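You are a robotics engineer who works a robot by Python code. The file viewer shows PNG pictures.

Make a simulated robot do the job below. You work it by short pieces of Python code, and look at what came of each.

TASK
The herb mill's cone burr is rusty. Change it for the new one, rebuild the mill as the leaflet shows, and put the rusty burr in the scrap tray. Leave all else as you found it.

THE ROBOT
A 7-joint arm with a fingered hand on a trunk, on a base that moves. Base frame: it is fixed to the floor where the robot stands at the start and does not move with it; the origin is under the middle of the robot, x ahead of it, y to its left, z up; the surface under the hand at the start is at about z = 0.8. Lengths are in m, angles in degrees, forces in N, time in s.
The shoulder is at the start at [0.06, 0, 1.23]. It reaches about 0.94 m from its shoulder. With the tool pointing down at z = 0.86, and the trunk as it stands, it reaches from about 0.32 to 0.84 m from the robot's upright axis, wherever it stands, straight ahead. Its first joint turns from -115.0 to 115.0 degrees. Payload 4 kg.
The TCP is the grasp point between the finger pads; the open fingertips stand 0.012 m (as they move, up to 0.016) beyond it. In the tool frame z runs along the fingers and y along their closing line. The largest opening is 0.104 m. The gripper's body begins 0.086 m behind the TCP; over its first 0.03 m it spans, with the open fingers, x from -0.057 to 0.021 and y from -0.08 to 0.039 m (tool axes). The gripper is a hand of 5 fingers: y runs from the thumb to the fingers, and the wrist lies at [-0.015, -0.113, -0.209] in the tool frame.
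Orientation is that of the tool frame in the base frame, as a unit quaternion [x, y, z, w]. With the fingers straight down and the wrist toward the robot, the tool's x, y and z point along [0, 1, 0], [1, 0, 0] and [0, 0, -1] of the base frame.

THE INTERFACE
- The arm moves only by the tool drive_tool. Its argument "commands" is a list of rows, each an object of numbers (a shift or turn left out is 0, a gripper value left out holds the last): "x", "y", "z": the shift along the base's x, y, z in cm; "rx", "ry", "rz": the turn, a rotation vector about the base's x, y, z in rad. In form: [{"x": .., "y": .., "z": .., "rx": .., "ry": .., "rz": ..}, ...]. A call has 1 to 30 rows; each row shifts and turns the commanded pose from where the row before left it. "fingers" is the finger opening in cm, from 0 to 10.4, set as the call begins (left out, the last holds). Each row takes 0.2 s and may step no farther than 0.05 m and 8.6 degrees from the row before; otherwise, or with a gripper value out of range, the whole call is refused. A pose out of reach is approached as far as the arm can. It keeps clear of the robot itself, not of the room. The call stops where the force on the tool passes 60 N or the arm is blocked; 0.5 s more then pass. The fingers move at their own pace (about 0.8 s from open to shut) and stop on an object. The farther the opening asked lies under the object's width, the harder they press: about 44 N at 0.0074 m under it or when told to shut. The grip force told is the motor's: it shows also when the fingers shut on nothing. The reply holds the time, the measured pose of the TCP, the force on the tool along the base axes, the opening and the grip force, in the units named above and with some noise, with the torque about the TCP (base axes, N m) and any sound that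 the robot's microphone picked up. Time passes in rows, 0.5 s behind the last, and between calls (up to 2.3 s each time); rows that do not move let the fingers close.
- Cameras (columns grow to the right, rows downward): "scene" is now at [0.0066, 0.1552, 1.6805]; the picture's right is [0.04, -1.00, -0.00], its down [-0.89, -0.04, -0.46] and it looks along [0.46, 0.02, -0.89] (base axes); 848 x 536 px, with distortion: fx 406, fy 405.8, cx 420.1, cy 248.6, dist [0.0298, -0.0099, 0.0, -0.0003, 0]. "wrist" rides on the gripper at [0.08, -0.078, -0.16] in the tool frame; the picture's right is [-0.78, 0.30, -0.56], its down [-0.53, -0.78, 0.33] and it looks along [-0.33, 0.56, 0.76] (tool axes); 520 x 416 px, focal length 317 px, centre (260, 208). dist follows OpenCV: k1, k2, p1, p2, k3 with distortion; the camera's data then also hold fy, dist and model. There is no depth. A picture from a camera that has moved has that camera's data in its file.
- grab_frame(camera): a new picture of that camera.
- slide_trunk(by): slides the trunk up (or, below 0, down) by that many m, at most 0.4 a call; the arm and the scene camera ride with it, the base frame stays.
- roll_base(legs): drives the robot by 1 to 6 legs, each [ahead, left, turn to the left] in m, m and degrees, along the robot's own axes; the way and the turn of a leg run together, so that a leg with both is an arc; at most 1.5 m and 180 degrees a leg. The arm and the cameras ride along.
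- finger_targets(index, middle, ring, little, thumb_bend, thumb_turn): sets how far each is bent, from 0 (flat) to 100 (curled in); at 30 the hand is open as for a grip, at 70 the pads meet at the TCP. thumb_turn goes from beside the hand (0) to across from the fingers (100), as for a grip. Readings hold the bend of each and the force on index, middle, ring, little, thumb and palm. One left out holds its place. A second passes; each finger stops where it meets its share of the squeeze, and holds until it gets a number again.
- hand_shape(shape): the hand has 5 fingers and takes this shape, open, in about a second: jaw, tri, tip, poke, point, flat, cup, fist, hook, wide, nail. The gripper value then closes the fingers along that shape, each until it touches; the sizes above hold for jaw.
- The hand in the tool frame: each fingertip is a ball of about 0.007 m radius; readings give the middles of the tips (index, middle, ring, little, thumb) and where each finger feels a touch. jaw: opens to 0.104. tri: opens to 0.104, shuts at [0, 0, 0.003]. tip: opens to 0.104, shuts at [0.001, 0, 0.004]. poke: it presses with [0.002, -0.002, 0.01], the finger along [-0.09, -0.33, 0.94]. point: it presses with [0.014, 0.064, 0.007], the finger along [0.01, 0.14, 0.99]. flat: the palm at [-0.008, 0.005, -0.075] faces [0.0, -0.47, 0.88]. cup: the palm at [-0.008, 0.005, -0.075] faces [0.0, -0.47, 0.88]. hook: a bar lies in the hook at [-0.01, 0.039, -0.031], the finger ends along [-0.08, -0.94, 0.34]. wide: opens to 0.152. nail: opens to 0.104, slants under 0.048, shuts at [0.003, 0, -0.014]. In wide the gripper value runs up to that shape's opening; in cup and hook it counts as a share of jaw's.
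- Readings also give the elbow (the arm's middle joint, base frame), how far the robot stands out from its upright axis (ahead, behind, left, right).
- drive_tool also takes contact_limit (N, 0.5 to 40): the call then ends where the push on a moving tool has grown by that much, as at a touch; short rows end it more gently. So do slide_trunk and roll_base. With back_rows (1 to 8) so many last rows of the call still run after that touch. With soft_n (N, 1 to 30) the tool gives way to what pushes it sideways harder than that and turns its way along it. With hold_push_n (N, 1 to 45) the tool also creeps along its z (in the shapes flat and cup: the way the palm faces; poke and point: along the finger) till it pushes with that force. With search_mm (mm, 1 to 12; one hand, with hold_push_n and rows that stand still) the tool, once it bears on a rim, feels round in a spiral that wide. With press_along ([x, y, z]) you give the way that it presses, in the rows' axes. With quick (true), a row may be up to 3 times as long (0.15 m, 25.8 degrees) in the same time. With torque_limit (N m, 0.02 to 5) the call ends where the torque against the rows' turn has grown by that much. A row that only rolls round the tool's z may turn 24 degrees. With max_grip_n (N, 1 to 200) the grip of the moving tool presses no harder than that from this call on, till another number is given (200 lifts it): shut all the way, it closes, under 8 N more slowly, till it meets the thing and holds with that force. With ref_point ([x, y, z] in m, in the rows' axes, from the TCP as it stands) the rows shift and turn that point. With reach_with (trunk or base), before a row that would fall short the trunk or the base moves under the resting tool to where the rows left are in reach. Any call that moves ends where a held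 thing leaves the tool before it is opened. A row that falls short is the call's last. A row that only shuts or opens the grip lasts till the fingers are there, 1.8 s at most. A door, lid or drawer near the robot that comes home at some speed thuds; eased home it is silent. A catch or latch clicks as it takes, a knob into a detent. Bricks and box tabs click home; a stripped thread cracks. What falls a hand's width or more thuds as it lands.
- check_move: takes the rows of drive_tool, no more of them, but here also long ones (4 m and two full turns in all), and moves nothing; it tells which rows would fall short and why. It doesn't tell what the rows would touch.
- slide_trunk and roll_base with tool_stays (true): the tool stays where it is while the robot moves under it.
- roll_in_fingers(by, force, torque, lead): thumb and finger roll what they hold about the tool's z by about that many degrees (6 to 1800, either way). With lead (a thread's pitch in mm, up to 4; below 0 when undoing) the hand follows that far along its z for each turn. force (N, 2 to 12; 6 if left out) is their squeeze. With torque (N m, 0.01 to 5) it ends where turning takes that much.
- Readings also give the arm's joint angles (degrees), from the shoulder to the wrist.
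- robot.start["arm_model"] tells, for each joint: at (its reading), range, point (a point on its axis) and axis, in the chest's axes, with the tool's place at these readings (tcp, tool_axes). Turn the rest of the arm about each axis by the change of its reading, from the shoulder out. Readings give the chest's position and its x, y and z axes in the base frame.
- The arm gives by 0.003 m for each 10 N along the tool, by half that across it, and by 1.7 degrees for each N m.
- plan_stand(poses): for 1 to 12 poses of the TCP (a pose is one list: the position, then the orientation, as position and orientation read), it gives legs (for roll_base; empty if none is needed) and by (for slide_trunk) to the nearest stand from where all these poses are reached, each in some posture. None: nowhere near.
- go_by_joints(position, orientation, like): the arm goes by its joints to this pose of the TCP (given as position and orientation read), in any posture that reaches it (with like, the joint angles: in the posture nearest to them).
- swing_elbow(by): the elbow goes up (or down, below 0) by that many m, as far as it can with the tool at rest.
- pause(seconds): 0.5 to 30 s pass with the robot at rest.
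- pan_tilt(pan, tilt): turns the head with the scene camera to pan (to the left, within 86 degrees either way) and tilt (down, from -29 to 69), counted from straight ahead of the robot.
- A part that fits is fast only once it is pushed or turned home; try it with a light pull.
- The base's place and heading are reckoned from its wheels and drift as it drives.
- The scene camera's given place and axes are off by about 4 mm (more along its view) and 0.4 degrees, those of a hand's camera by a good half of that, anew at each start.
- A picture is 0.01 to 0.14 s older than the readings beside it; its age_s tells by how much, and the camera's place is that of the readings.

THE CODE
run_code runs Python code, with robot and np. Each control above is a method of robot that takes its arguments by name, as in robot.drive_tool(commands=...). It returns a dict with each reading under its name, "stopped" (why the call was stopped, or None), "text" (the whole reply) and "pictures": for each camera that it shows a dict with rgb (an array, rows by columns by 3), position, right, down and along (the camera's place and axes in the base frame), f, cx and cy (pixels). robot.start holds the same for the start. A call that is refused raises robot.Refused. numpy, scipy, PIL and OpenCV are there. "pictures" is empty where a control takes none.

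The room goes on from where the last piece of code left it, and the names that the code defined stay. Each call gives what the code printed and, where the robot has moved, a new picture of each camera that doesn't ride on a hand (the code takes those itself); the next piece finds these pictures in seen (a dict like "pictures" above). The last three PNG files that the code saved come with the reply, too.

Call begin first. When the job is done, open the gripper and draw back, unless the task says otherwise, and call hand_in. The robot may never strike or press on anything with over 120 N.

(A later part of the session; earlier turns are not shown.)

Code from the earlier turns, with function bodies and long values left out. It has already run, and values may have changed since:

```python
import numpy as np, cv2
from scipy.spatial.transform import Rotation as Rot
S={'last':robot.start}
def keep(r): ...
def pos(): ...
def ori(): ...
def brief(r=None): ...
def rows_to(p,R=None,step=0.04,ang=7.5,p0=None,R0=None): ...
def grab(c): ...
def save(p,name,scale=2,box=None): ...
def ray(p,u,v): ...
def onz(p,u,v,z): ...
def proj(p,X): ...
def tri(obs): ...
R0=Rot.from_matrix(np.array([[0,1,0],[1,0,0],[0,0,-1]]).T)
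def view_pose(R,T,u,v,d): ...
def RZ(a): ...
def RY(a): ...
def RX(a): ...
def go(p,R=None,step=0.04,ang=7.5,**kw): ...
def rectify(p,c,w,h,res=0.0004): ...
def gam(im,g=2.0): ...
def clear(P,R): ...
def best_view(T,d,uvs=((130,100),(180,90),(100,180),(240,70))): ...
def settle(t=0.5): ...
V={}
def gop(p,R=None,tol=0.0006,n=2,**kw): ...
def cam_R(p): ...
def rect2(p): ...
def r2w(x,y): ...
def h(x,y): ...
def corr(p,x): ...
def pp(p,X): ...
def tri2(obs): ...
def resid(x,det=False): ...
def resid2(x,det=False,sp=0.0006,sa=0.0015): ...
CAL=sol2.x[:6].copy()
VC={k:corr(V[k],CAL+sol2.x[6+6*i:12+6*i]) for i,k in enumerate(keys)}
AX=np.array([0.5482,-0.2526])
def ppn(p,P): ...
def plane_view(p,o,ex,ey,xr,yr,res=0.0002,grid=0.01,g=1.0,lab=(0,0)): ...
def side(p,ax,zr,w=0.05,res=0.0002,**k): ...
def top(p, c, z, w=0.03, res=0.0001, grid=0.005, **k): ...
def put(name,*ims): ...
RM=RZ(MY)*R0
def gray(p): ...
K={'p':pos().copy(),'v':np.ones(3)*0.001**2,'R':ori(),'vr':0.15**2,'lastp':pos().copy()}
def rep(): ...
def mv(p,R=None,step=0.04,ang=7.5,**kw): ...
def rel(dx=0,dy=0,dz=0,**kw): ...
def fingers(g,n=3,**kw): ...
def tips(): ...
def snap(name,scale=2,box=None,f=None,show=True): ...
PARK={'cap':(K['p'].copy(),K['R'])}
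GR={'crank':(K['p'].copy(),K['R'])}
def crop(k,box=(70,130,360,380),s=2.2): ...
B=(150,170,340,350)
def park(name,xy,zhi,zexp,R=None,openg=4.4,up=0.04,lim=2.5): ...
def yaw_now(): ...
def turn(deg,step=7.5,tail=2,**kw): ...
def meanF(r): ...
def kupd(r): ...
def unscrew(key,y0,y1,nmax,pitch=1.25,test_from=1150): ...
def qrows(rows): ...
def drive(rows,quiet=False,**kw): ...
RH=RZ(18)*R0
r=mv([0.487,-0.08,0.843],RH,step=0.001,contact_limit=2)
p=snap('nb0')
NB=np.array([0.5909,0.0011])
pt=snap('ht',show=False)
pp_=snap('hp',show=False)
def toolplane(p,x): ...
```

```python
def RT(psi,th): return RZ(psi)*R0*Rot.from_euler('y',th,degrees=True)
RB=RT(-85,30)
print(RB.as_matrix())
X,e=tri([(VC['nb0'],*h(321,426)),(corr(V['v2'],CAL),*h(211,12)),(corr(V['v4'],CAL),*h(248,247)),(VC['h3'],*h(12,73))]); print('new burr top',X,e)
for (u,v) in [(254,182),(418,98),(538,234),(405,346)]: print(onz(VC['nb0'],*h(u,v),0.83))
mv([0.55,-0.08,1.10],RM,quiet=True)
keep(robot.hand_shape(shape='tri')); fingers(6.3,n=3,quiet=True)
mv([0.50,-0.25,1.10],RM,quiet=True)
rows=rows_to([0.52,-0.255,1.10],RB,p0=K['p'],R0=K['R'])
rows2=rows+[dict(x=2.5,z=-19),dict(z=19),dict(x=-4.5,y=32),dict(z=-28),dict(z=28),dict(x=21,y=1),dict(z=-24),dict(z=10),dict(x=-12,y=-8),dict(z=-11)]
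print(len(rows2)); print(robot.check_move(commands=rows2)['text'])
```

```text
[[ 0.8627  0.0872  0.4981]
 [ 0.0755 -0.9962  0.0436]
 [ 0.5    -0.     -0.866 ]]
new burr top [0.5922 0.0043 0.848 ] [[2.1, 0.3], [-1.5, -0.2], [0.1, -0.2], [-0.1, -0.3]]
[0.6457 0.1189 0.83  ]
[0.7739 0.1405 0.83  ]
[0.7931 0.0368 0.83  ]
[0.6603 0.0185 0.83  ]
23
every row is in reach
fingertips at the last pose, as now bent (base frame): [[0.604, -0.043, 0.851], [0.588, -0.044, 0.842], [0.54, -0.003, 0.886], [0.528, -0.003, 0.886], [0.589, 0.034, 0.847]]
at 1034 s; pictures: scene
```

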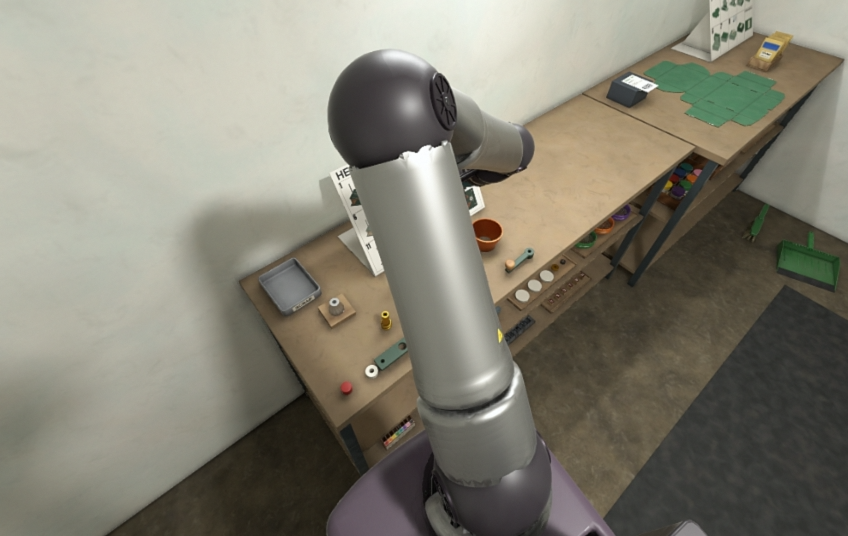

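```python
r=mv([0.52,-0.255,1.10],RB,ang=6); print(r['joint angles'],r['elbow'])
mv([0.535,-0.254,1.075],RB,step=0.01,quiet=True)
mv([0.545,-0.253,1.06],RB,step=0.01)
p=snap('t0')
put('a.png',top(p,AX,0.914,w=0.07,res=0.0002,grid=0.01),top(p,AX,1.033,w=0.02))
```

```text
est [ 0.5197 -0.2549  1.0999] read [0.5182, -0.2543, 1.0993] F [0.4, 0.5, -0.1] T [0.02, -0.03, 0.0] gap 0.0618 gf 0.1 ff [0.0, 0.1, 0.0, 0.0, 0.0, 0.0] 
[-15.7, 34.2, -49.0, 116.8, -38.2, -2.9, 115.8] [0.2493, 0.0512, 1.518]
est [ 0.5451 -0.253   1.0599] read [0.5456, -0.2528, 1.0593] F [0.7, 0.4, 0.4] T [-0.02, -0.01, -0.01] gap 0.0618 gf 0.1 ff [0.0, 0.1, 0.1, 0.1, 0.0, 0.0]
at 1040 s; pictures: scene, t0.png, a.png
```

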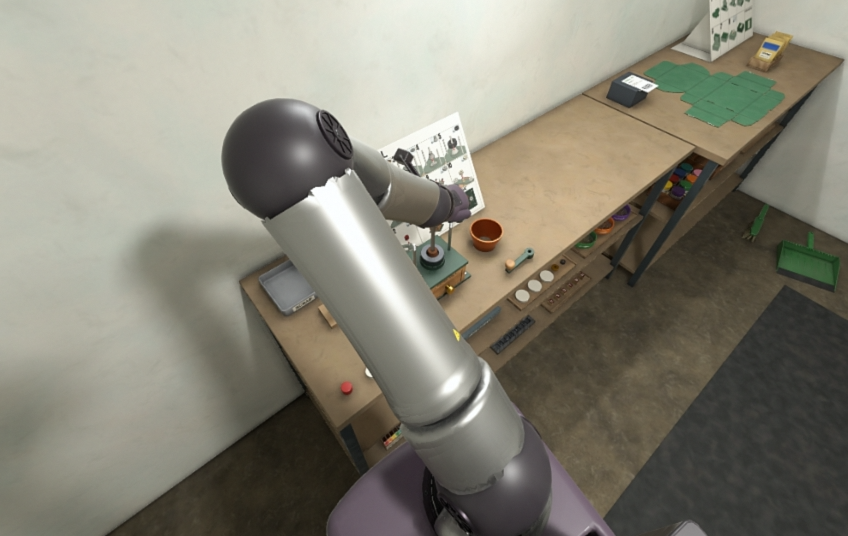

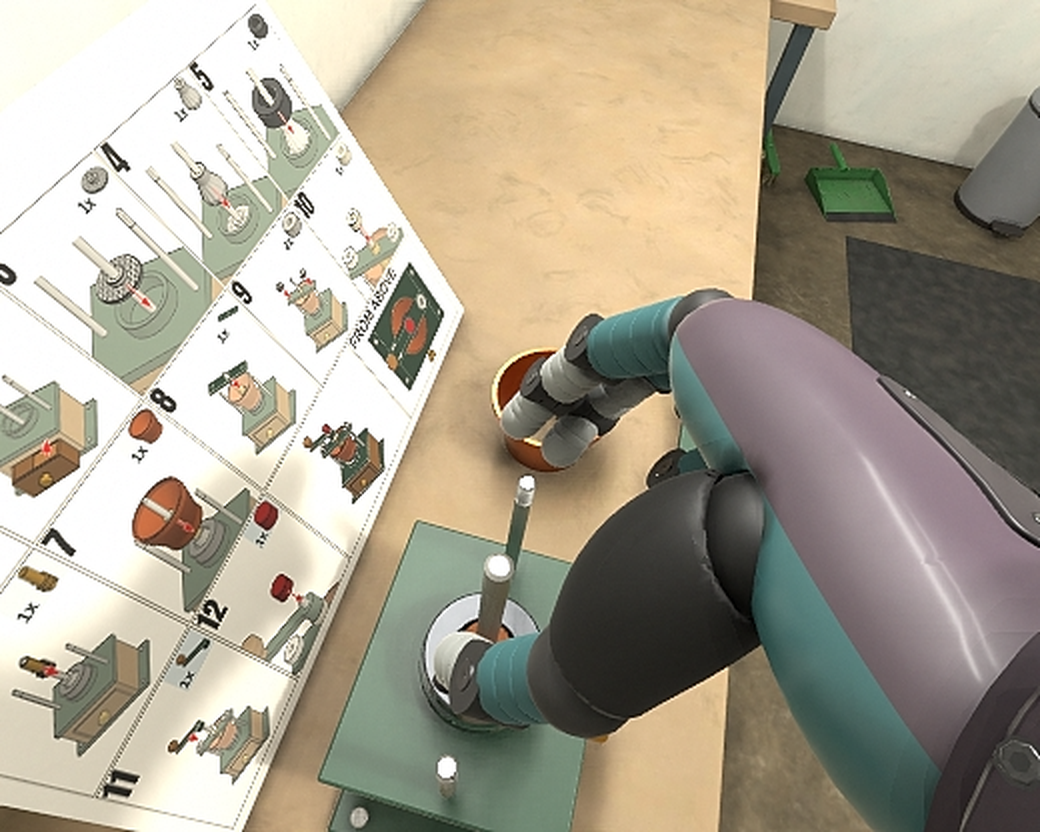

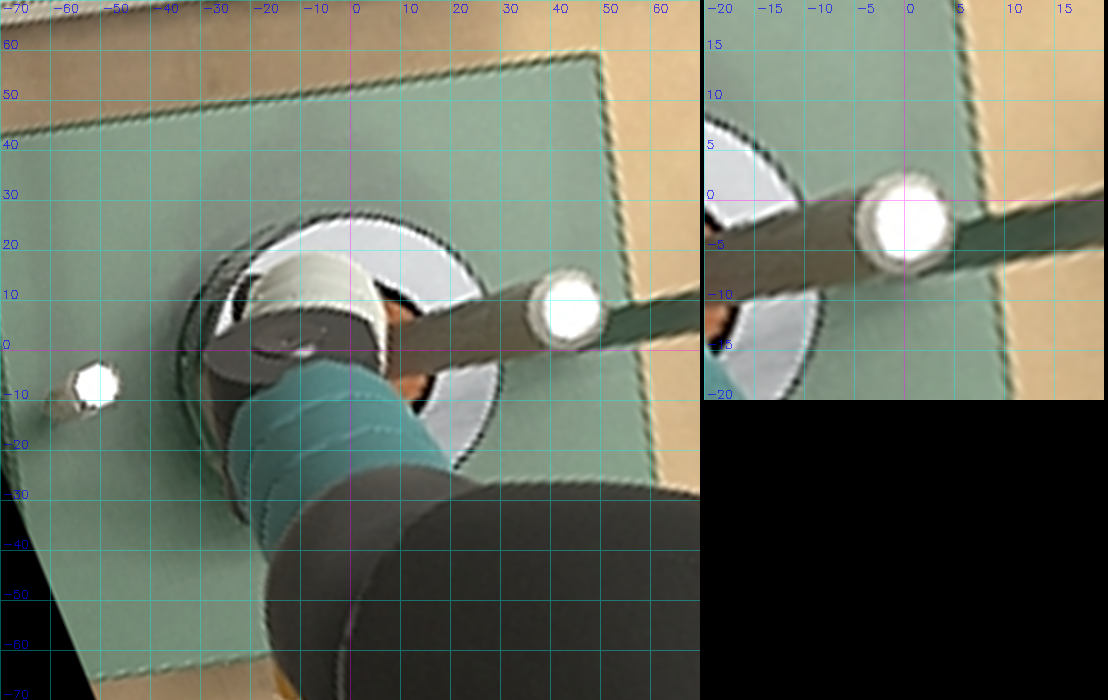

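```python
u=np.array([np.cos(np.radians(5)),np.sin(np.radians(5))])
AXB=AX+np.array([-0.0018,0])
G=AXB-0.0036*u
mv([G[0],G[1],1.05],RB,step=0.005,quiet=True)
for z in (1.0,0.96,0.93):
    r=mv([G[0],G[1],z],RB,step=0.004,contact_limit=2.5); print(r.get('touch'))
    if r['stopped']: break
p=snap('t1')
put('a.png',top(p,AX,0.914,w=0.07,res=0.0002,grid=0.01))
```

```text
est [ 0.5428 -0.2529  1.    ] read [0.5433, -0.2531, 0.9998] F [-0.2, -0.7, 0.1] T [-0.04, 0.02, -0.01] gap 0.0618 gf 0.0 ff [0.0, 0.0, 0.0, 0.0, 0.0, 0.0] 
None
est [ 0.5429 -0.2528  0.96  ] read [0.5432, -0.2515, 0.9602] F [0.4, 0.2, -0.4] T [-0.02, -0.01, 0.0] gap 0.0618 gf 0.0 ff [0.1, 0.0, 0.0, 0.1, 0.0, 0.0] 
None
est [ 0.5428 -0.2527  0.9301] read [0.5428, -0.2518, 0.9309] F [-0.5, 1.0, 0.0] T [0.0, -0.02, 0.02] gap 0.0618 gf 0.1 ff [0.1, 0.0, 0.0, 0.0, 0.0, 0.0] 
None
at 1050 s; pictures: scene, t1.png, a.png
```

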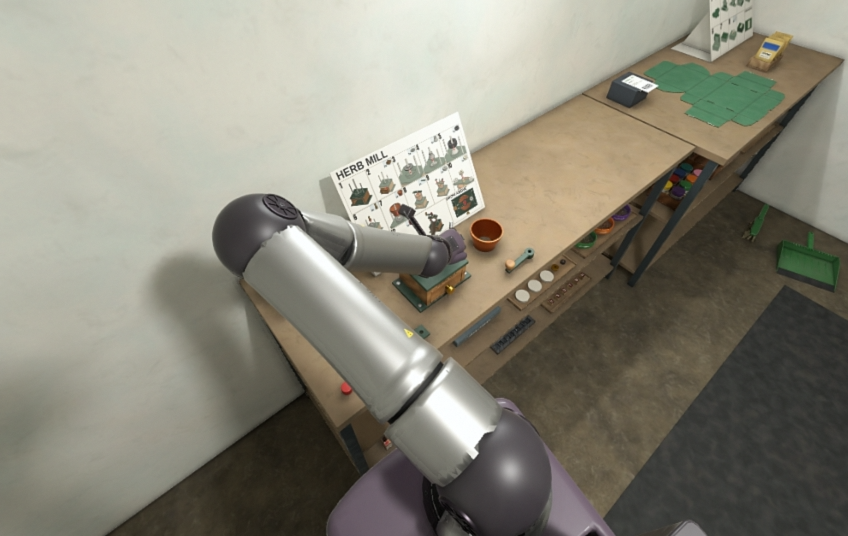

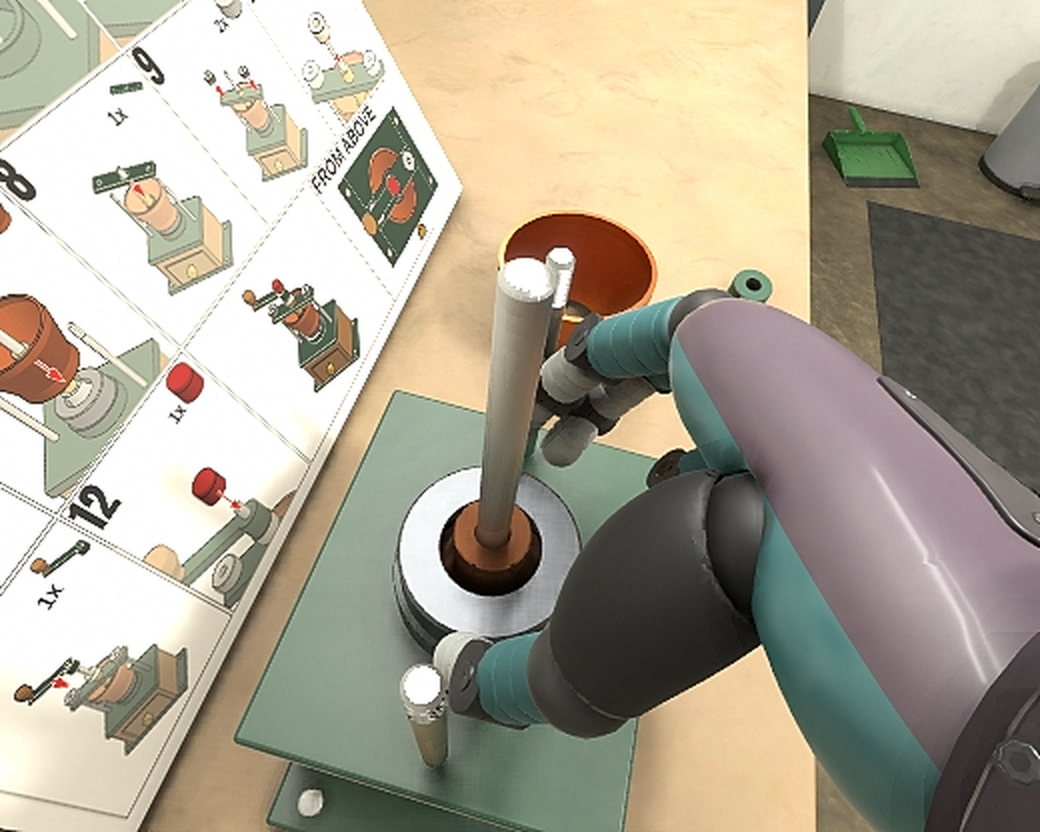

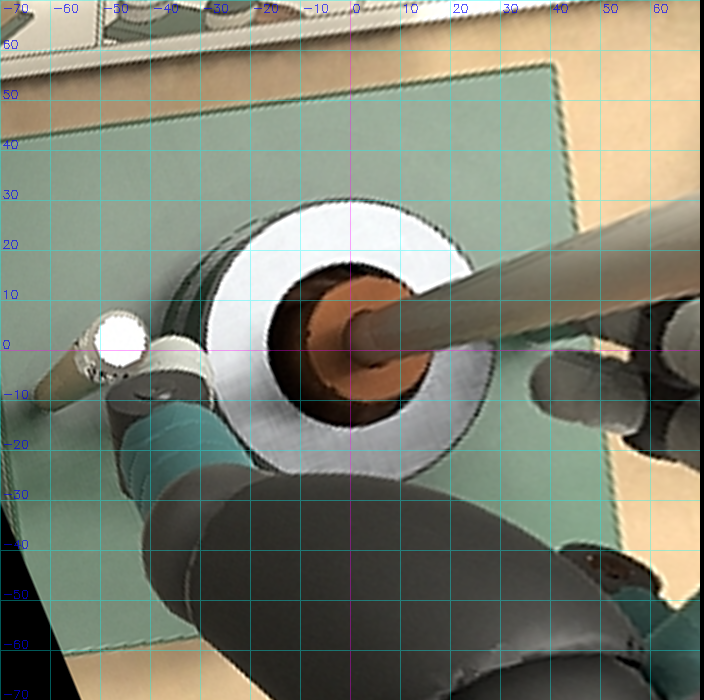

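```python
r=rel(dx=0.002,step=0.001,contact_limit=2.5)
r=mv([K['p'][0],K['p'][1],0.9095],RB,step=0.002,contact_limit=2.5); print(r.get('touch'))
p=snap('t2',show=False)
put('a.png',top(p,AX,0.914,w=0.05,res=0.00015,grid=0.01),crop('t2',(150,150,380,400)))
```

```text
est [ 0.5448 -0.2528  0.9301] read [0.5451, -0.2529, 0.9301] F [0.3, -0.1, 0.0] T [0.02, -0.04, 0.02] gap 0.0618 gf 0.1 ff [0.1, 0.0, 0.0, 0.0, 0.0, 0.0] 
est [ 0.545  -0.2527  0.9094] read [0.5466, -0.2519, 0.9089] F [0.7, -0.1, 0.3] T [0.01, 0.02, -0.01] gap 0.0617 gf 0.1 ff [0.0, 0.0, 0.0, 0.1, 0.0, 0.1] 
None
at 1054 s; pictures: scene, a.png
```

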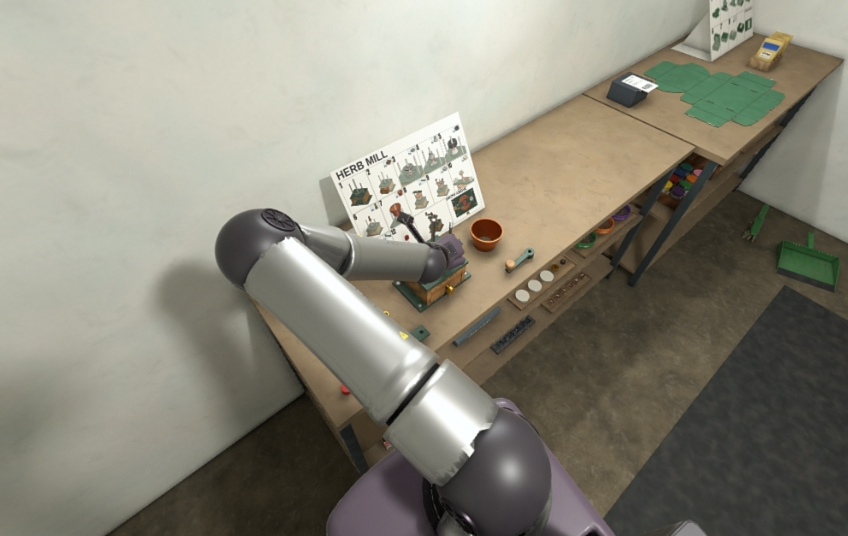

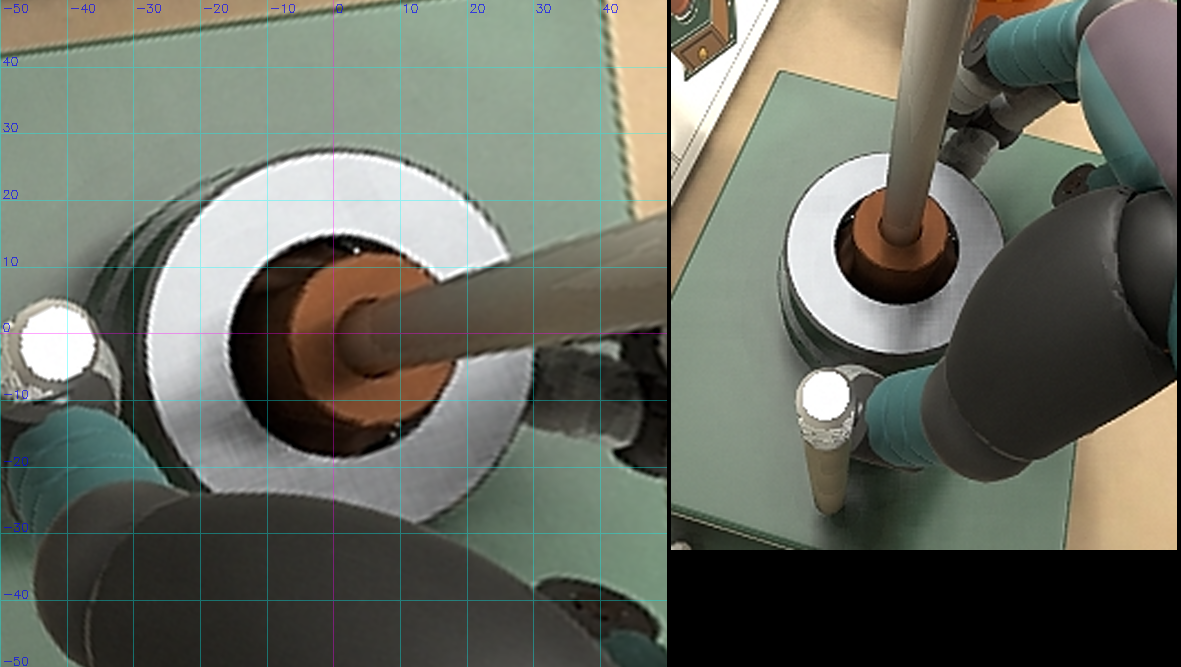

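```python
r=fingers(0,n=7,max_grip_n=16); print(r['touch'],r['fingertips'])
GR['ringburr']=(K['p'].copy(),K['R'])
snap('t3',show=False)
r=rel(dz=0.005,step=0.001,contact_limit=8); print(r['touch'])
snap('t4',show=False)
if not r['stopped']:
    r=rel(dz=0.02,step=0.002,contact_limit=6); print(r['touch'])
snap('t5',show=False)
BT=(150,150,380,400)
put('a.png',crop('t3',BT,1.9),crop('t4',BT,1.9),crop('t5',BT,1.9))
```

```text
est [ 0.545  -0.2526  0.9095] read [0.5453, -0.2518, 0.9106] F [0.26, 0.86, 0.66] T [-0.04, 0.0, -0.01] gap 0.0495 gf 16.0 ff [8.0, 7.6, 0.1, 0.1, 15.6, 0.1] 
[[0.008, 0.0276, 0.0035], [-0.0094, 0.0292, 0.0074], None, None, [-0.0007, -0.0292, 0.0021]] [[0.0088, 0.0328, 0.0036], [-0.0094, 0.0333, 0.0038], [-0.0251, -0.0066, -0.0645], [-0.0373, -0.0059, -0.0693], [-0.0004, -0.034, 0.0034]]
est [ 0.545  -0.2525  0.9145] read [0.5446, -0.2514, 0.9143] F [0.6, -1.2, -1.5] T [0.02, 0.0, 0.01] gap 0.0494 gf 15.9 ff [8.6, 6.6, 0.1, 0.0, 15.0, 0.0] 
[[0.0083, 0.0294, 0.003], [-0.0079, 0.0284, 0.0044], None, None, [-0.0012, -0.0292, 0.0019]]
est [ 0.5449 -0.2525  0.9344] read [0.5437, -0.2525, 0.9338] F [-0.1, -0.5, -1.4] T [0.01, 0.01, 0.02] gap 0.0494 gf 15.9 ff [8.5, 6.7, 0.1, 0.1, 14.9, 0.0] 
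[[0.0082, 0.0296, 0.0026], [-0.0077, 0.028, 0.0039], None, None, [-0.0008, -0.0298, 0.002]]
at 1062 s; pictures: scene, a.png
```

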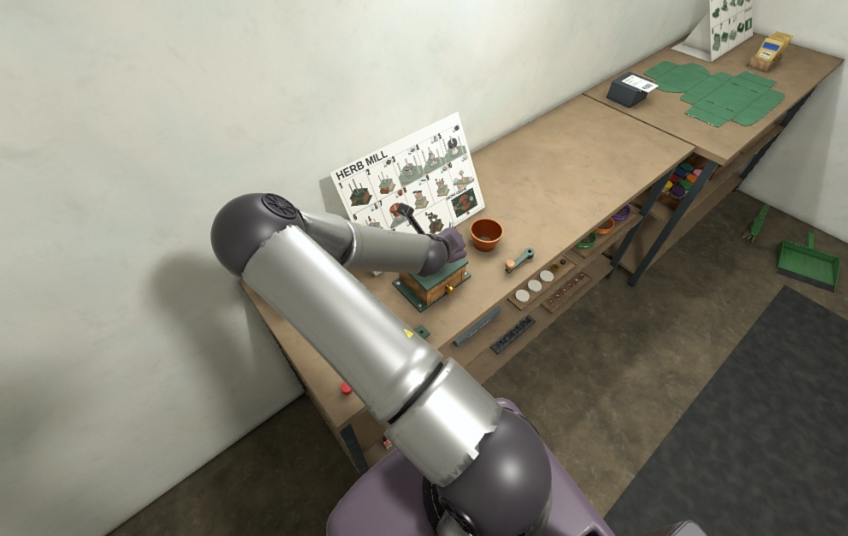

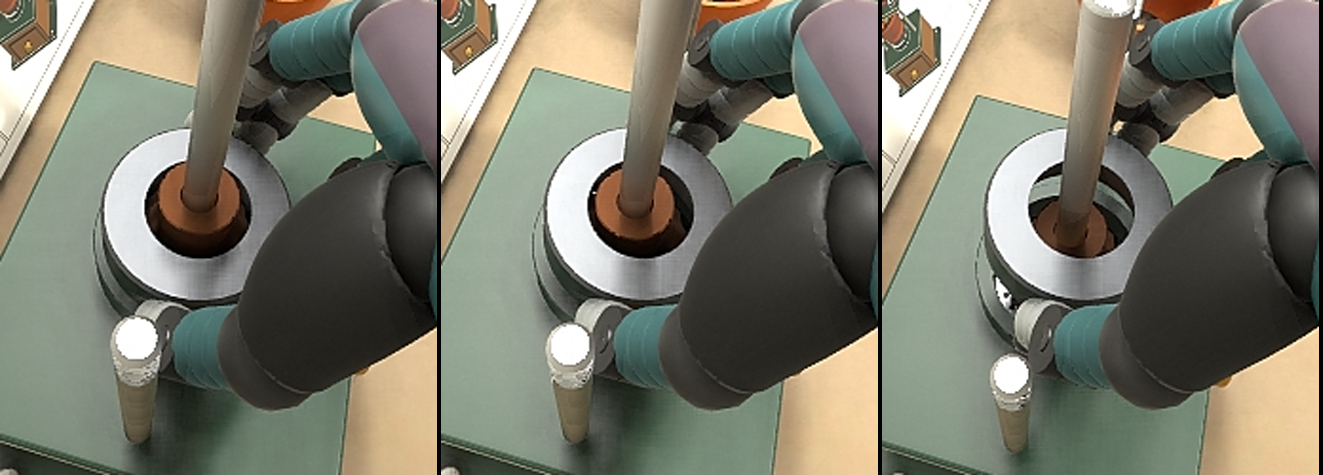

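```python
r=mv([K['p'][0],K['p'][1],1.0],None,step=0.004,contact_limit=4)
if not r['stopped']: r=mv([K['p'][0],K['p'][1],1.08],None,step=0.004,contact_limit=4)
snap('t6',show=False)
if not r['stopped']:
    mv([0.505,0.072,1.08],RB,step=0.03,quiet=True)
    mv([0.505,0.072,0.86],RB,step=0.02,quiet=True)
    snap('t7',show=False)
    r=mv([0.505,0.072,0.805],RB,step=0.002,contact_limit=2.5); print(r['touch'],r['joint angles'])
    r=drive([dict(z=-0.05),{},{},{}]); print(r['touch'])
    snap('t8',show=False)
    put('a.png',crop('t6',BT,1.9),crop('t7',BT,1.9),crop('t8',BT,1.9))
```

```text
est [ 0.5449 -0.2525  0.9999] read [0.5448, -0.2529, 0.9989] F [0.7, 0.6, -1.8] T [-0.03, 0.03, 0.0] gap 0.0493 gf 15.9 ff [8.1, 6.7, 0.1, 0.0, 14.6, 0.0] 
est [ 0.5449 -0.2526  1.0802] read [0.5451, -0.2529, 1.0812] F [0.4, 0.0, -2.0] T [0.01, 0.0, -0.03] gap 0.049 gf 15.7 ff [8.7, 6.9, 0.0, 0.0, 15.4, 0.0] 
est [0.505  0.072  0.8169] read [0.5056, 0.072, 0.8169] F [0.5, 0.4, -0.6] T [0.01, 0.0, -0.02] gap 0.0495 gf 15.8 ff [8.7, 6.4, 0.1, 0.0, 14.3, 0.1] STOP stopped in row 25: the force on the tool changed by as much as was asked; the commanded pose now lies on the row's line, as far along as the tool got
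[[0.007, 0.0286, 0.003], [-0.0077, 0.0281, 0.0039], None, None, [-0.0002, -0.0299, 0.0019]] [-68.6, 88.7, -43.1, 103.2, 4.3, 8.9, 150.3]
est [0.5049 0.0718 0.8162] read [0.5045, 0.071, 0.816] F [0.59, -0.28, 1.1] T [-0.14, 0.01, 0.01] gap 0.0495 gf 16.3 ff [8.9, 9.0, 0.0, 0.0, 14.1, 0.0] 
[[0.0076, 0.029, 0.0025], [-0.009, 0.0293, 0.0057], None, None, [-0.0007, -0.0285, 0.0018]]
at 1085 s; pictures: scene, a.png
```

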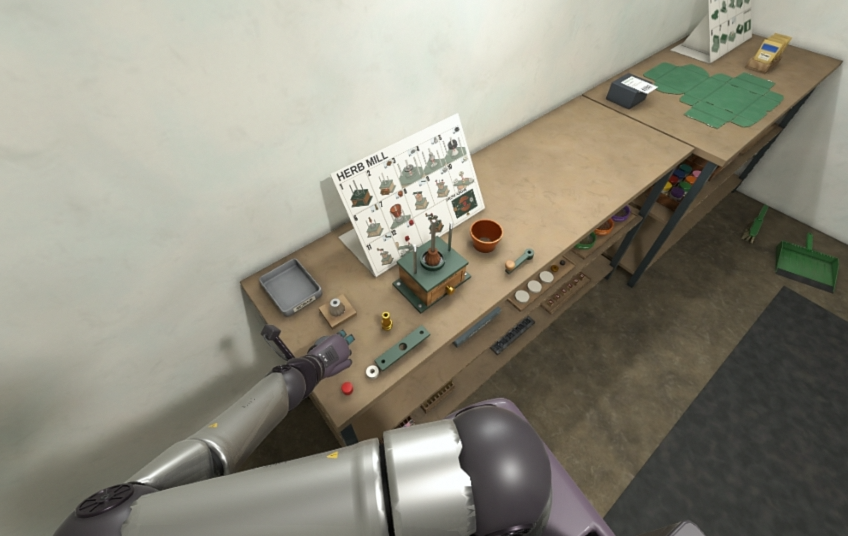

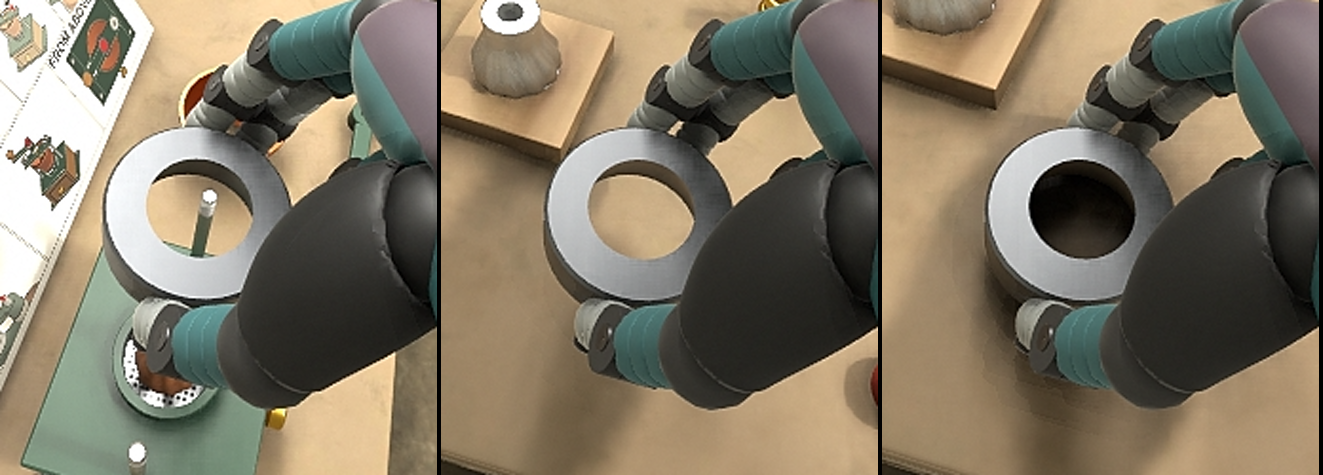

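```python
drive([dict(z=0.06),{}],quiet=True)
PARK['ringburr']=(K['p'].copy(),K['R'])
fingers(0,n=3,max_grip_n=3)
fingers(6.6,n=4)
p0=snap('t9',show=False)
rel(dz=0.05,step=0.01)
p=snap('t10',show=False)
RBC=PARK['ringburr'][0][:2]+0.002*u
put('a.png',top(VC['t8'],RBC,0.820,w=0.04,res=0.00015,grid=0.01),top(p0,RBC,0.820,w=0.04,res=0.00015,grid=0.01))
mv([0.505,0.072,1.08],RB,quiet=True)
keep(robot.hand_shape(shape='tip')); fingers(4.0,quiet=True)
mv([0.545,-0.253,1.08],RB,step=0.03,quiet=True)
mv([0.545,-0.253,1.05],RB,step=0.01,quiet=True)
r=mv([0.545,-0.253,0.95],RB,step=0.004,contact_limit=2.5); print(r.get('touch'))
p=snap('o0')
```

```text
est [0.5049 0.0717 0.8167] read [0.505, 0.0714, 0.8165] F [-0.13, 0.23, -0.12] T [-0.04, 0.04, -0.05] gap 0.052 gf 3.0 ff [2.6, 3.4, 0.0, 0.0, 3.9, 0.0] 
est [0.5049 0.0717 0.8167] read [0.505, 0.0712, 0.8165] F [-0.15, 0.16, 0.11] T [0.01, 0.01, -0.01] gap 0.0664 gf 0.0 ff [0.0, 0.3, 0.0, 0.0, 0.1, 0.0] 
est [0.5049 0.0715 0.8666] read [0.5046, 0.0704, 0.8665] F [0.6, 0.5, 0.0] T [0.04, 0.02, 0.04] gap 0.0663 gf 0.0 ff [0.0, 0.1, 0.1, 0.1, 0.0, 0.0] 
est [ 0.5448 -0.253   0.95  ] read [0.5441, -0.253, 0.9501] F [-0.3, -0.7, 0.7] T [0.01, -0.02, 0.01] gap 0.0416 gf 0.0 ff [0.0, 0.0, 0.1, 0.1, 0.0, 0.0] 
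None
at 1106 s; pictures: scene, a.png, o0.png
```

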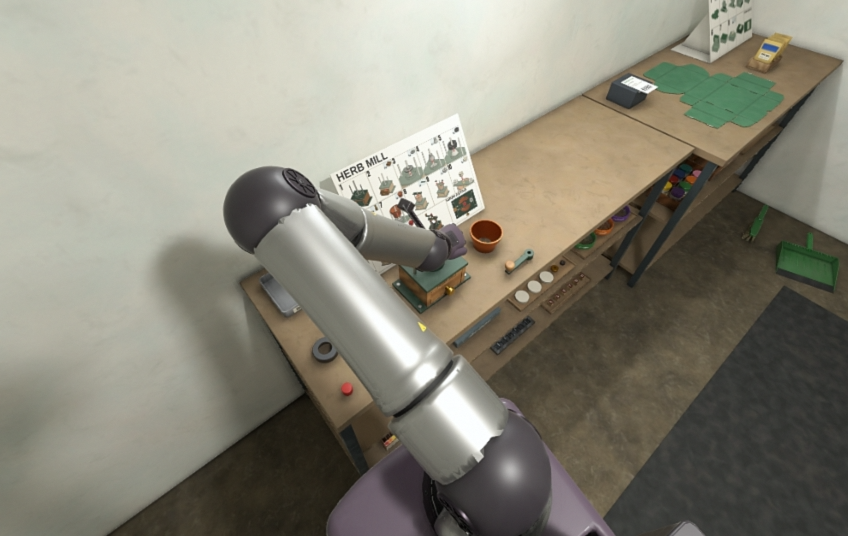

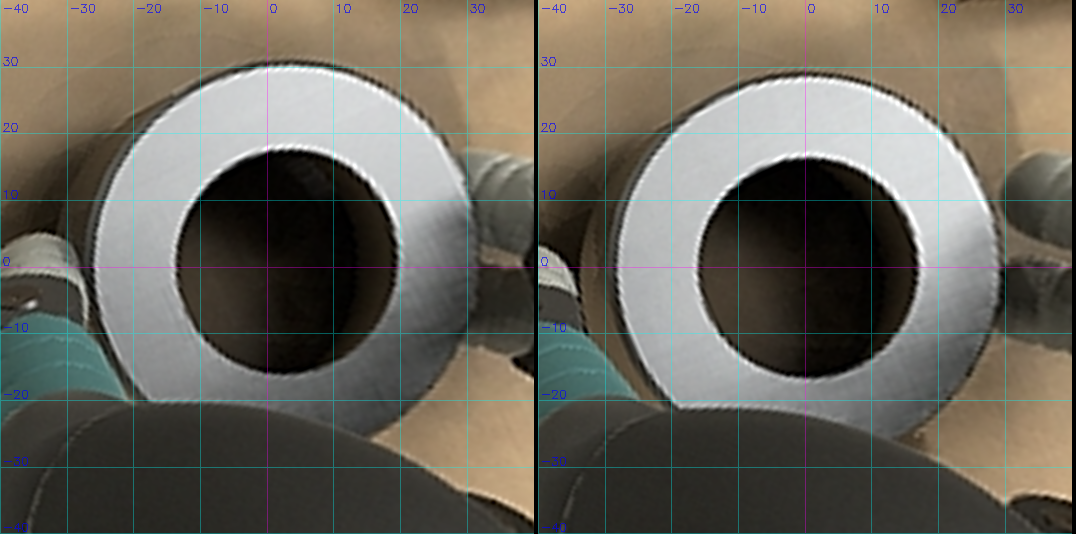

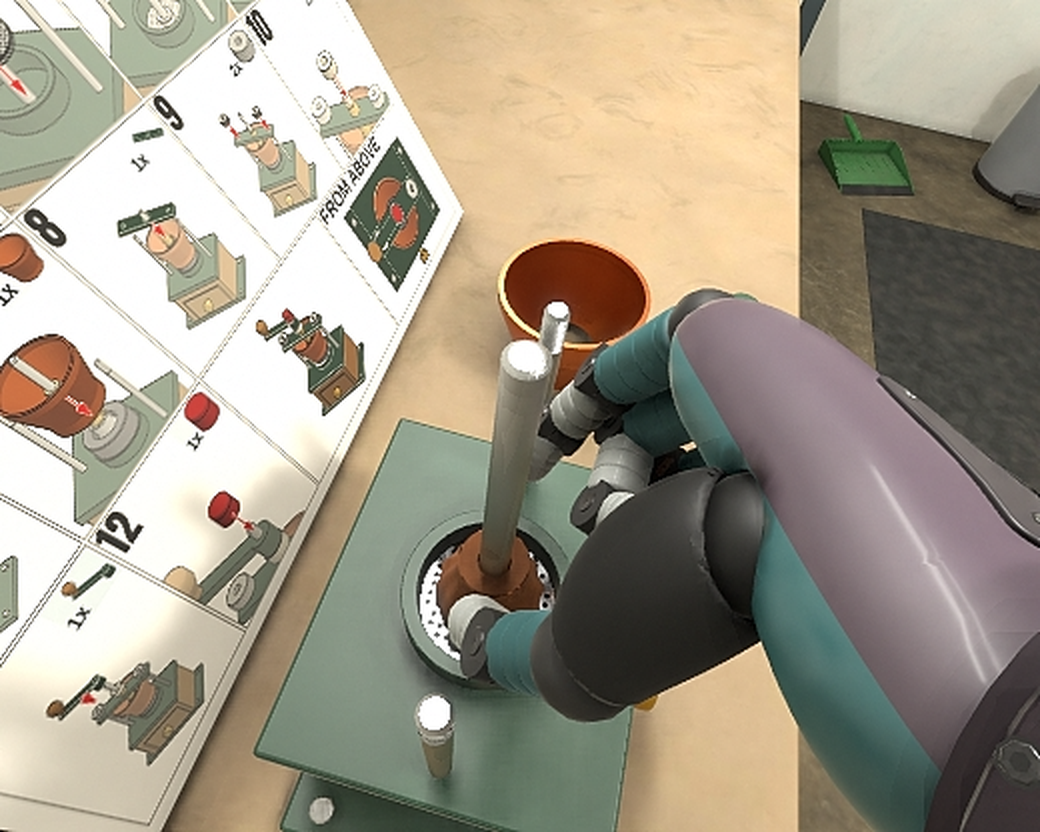

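```python
r=mv([0.5455,-0.253,0.9245],RB,step=0.003,contact_limit=2.5); print(r.get('touch'))
p=snap('o1',show=False)
put('a.png',top(p,K['p'],0.9255,w=0.03),crop('o1',BT))
```

```text
est [ 0.5456 -0.253   0.9247] read [0.5459, -0.253, 0.9255] F [0.3, -0.9, -0.1] T [0.0, 0.01, -0.02] gap 0.0416 gf 0.0 ff [0.0, 0.0, 0.0, 0.1, 0.0, 0.0] 
None
at 1109 s; pictures: scene, a.png
```

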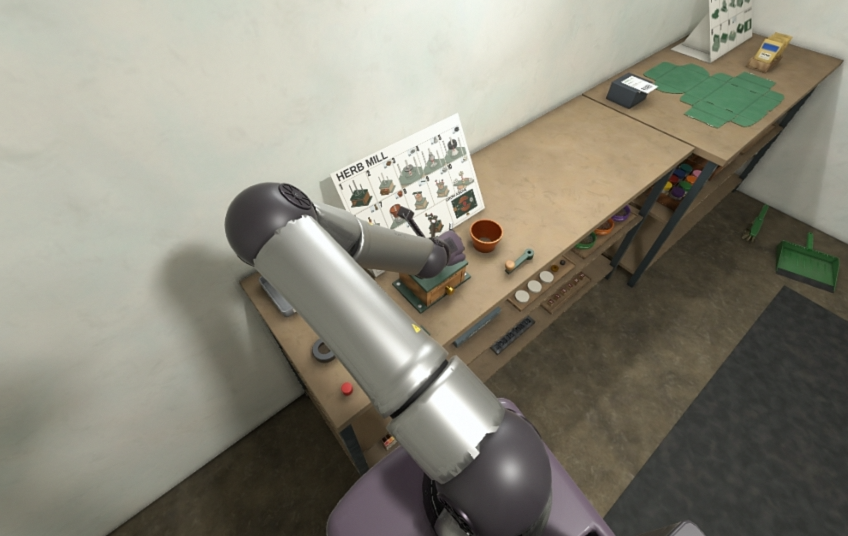

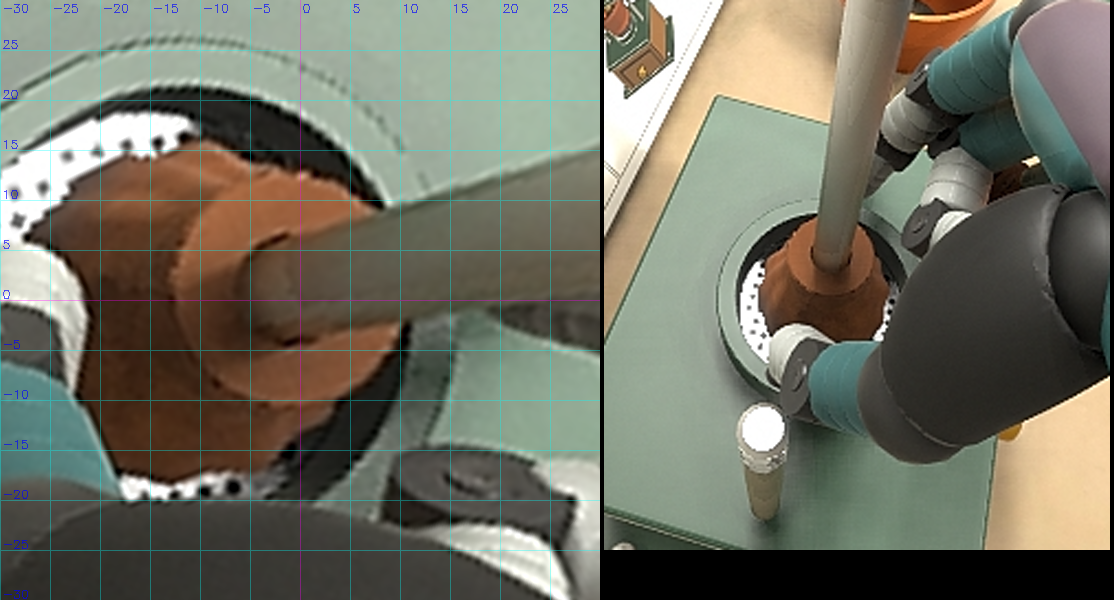

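```python
rel(dz=-0.0015,quiet=True)
r=fingers(0,n=7,max_grip_n=12); print(r['touch'],r['fingertips'])
GR['cone']=(K['p'].copy(),K['R'])
snap('o2',show=False)
r=rel(dz=0.006,step=0.001,contact_limit=7); print(r.get('touch'))
snap('o3',show=False)
if not r['stopped']:
    r=rel(dz=0.03,step=0.002,contact_limit=6); print(r.get('touch'))
snap('o4',show=False)
put('a.png',crop('o2',BT,1.9),crop('o3',BT,1.9),crop('o4',BT,1.9))
```

```text
est [ 0.5457 -0.2528  0.9234] read [0.5468, -0.2519, 0.9242] F [0.01, 0.02, 0.15] T [0.0, 0.02, -0.02] gap 0.0196 gf 12.3 ff [10.1, 0.1, 0.0, 0.0, 10.3, 0.1] 
[[0.0006, 0.0105, 0.0041], None, None, None, [-0.0007, -0.0116, 0.0016]] [[0.0001, 0.0146, 0.004], [-0.0072, -0.0032, -0.0581], [-0.0249, -0.0056, -0.0641], [-0.036, -0.0064, -0.0701], [-0.0003, -0.0179, 0.0019]]
est [ 0.5458 -0.2529  0.9294] read [0.5463, -0.2536, 0.9295] F [-0.3, -0.5, -1.8] T [-0.02, -0.04, -0.04] gap 0.0194 gf 12.0 ff [10.0, 0.0, 0.0, 0.1, 10.0, 0.0] 
[[0.0006, 0.0108, 0.0042], None, None, None, [-0.0006, -0.0116, 0.003]]
est [ 0.5457 -0.253   0.9594] read [0.5448, -0.2533, 0.9593] F [0.4, 1.2, -1.7] T [0.02, -0.01, 0.03] gap 0.0188 gf 12.0 ff [9.3, 0.0, 0.0, 0.0, 9.6, 0.1] 
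[[0.0006, 0.01, 0.0045], None, None, None, [-0.0009, -0.012, 0.0019]]
at 1119 s; pictures: scene, a.png
```

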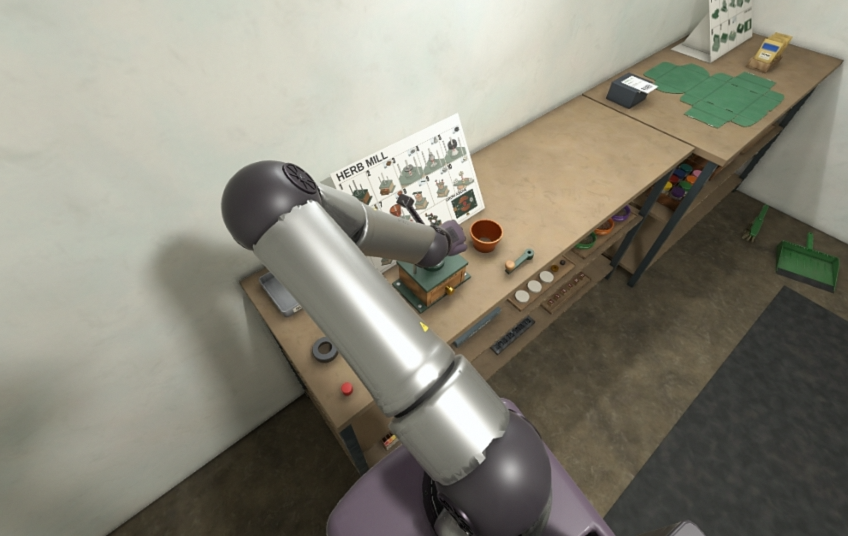

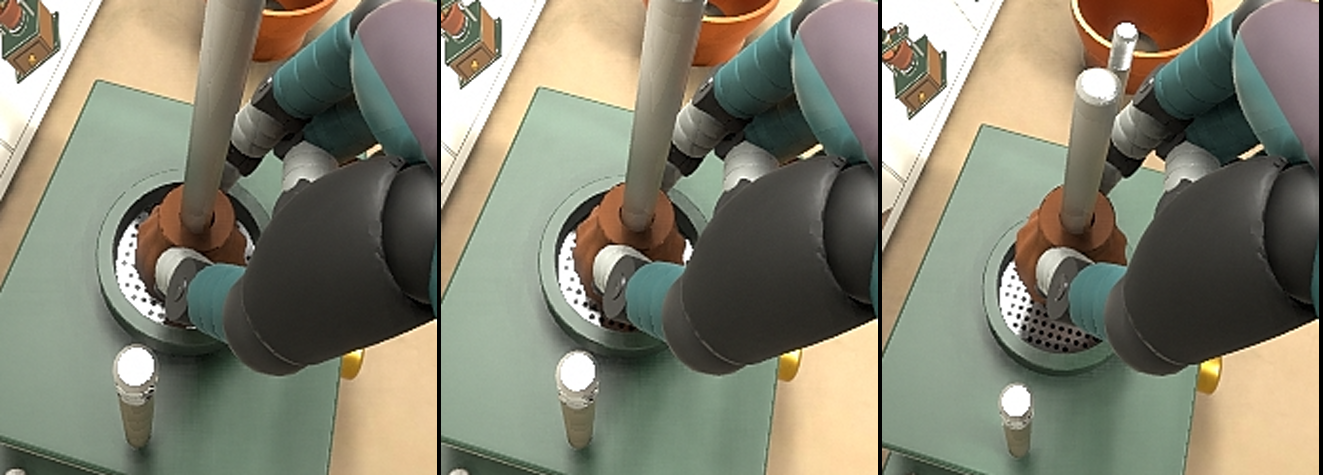

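```python
r=mv([K['p'][0],K['p'][1],1.031],None,step=0.003,contact_limit=5)
snap('o5',show=False)
if not r['stopped']: r=mv([K['p'][0],K['p'][1],1.058],None,step=0.003,contact_limit=5)
snap('o6',show=False)
if not r['stopped']: r=mv([K['p'][0],K['p'][1],1.10],None,step=0.003,contact_limit=5)
snap('o7',show=False)
BT2=(150,190,380,416)
put('a.png',crop('o5',BT2,1.9),crop('o6',BT2,1.9),crop('o7',BT2,1.9))
```

```text
est [ 0.5458 -0.2528  1.031 ] read [0.5465, -0.2518, 1.031] F [0.0, 1.1, -1.3] T [-0.03, 0.02, 0.0] gap 0.0188 gf 12.1 ff [9.3, 0.0, 0.1, 0.0, 10.8, 0.0] 
est [ 0.5457 -0.2528  1.058 ] read [0.5453, -0.2523, 1.0583] F [0.4, 0.1, -1.5] T [-0.02, -0.02, 0.0] gap 0.0188 gf 12.1 ff [10.0, 0.1, 0.0, 0.0, 10.0, 0.0] 
est [ 0.5457 -0.2529  1.1   ] read [0.5456, -0.2537, 1.0995] F [0.1, -0.6, -1.0] T [0.04, 0.01, 0.04] gap 0.0189 gf 11.8 ff [10.2, 0.1, 0.0, 0.0, 10.3, 0.0]
at 1132 s; pictures: scene, a.png
```

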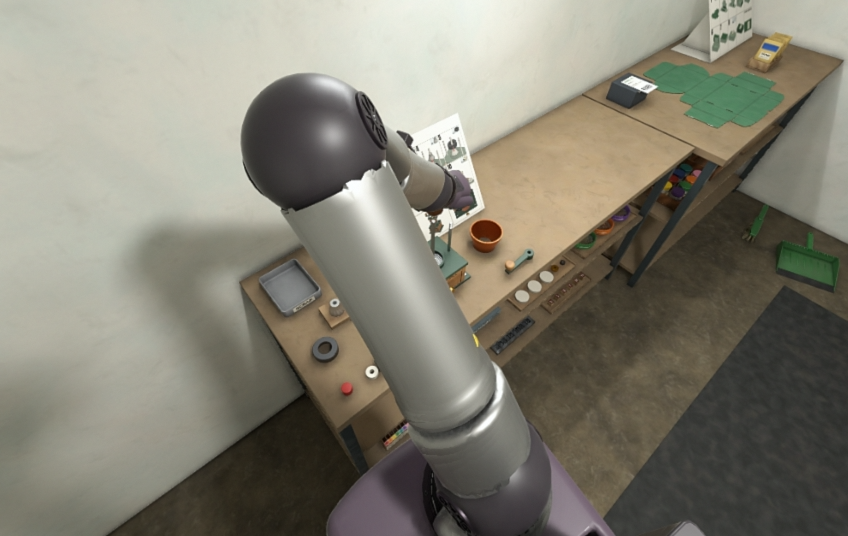

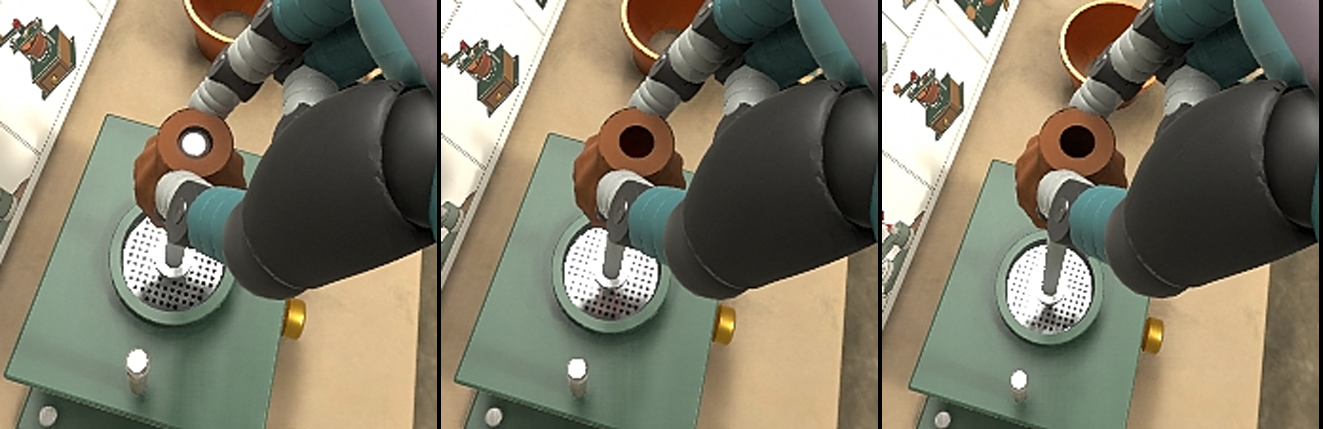

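```python
mv([0.60,0.03,1.09],RB,step=0.03,quiet=True)
mv([0.732,0.082,1.0],RB,step=0.03,quiet=True)
mv([0.732,0.082,0.875],RB,step=0.02,quiet=True)
snap('o8')
r=mv([0.732,0.082,0.825],RB,step=0.002,contact_limit=2.5); print(r.get('touch'),r['joint angles'])
snap('o9',show=False)
put('a.png',crop('o9',(100,120,420,416),2))
```

```text
est [0.732 0.082 0.836] read [0.7331, 0.0815, 0.836] F [0.3, -0.5, 0.0] T [-0.04, 0.0, -0.03] gap 0.0187 gf 12.0 ff [10.6, 0.0, 0.0, 0.1, 10.6, 0.0] STOP stopped in row 24: the force on the tool changed by as much as was asked; the commanded pose now lies on the row's line, as far along as the tool got
[[0.0008, 0.0114, 0.0035], None, None, None, [-0.0001, -0.0125, 0.0025]] [-38.9, 90.6, -42.5, 57.0, -6.8, 32.9, 140.2]
at 1145 s; pictures: scene, o8.png, a.png
```

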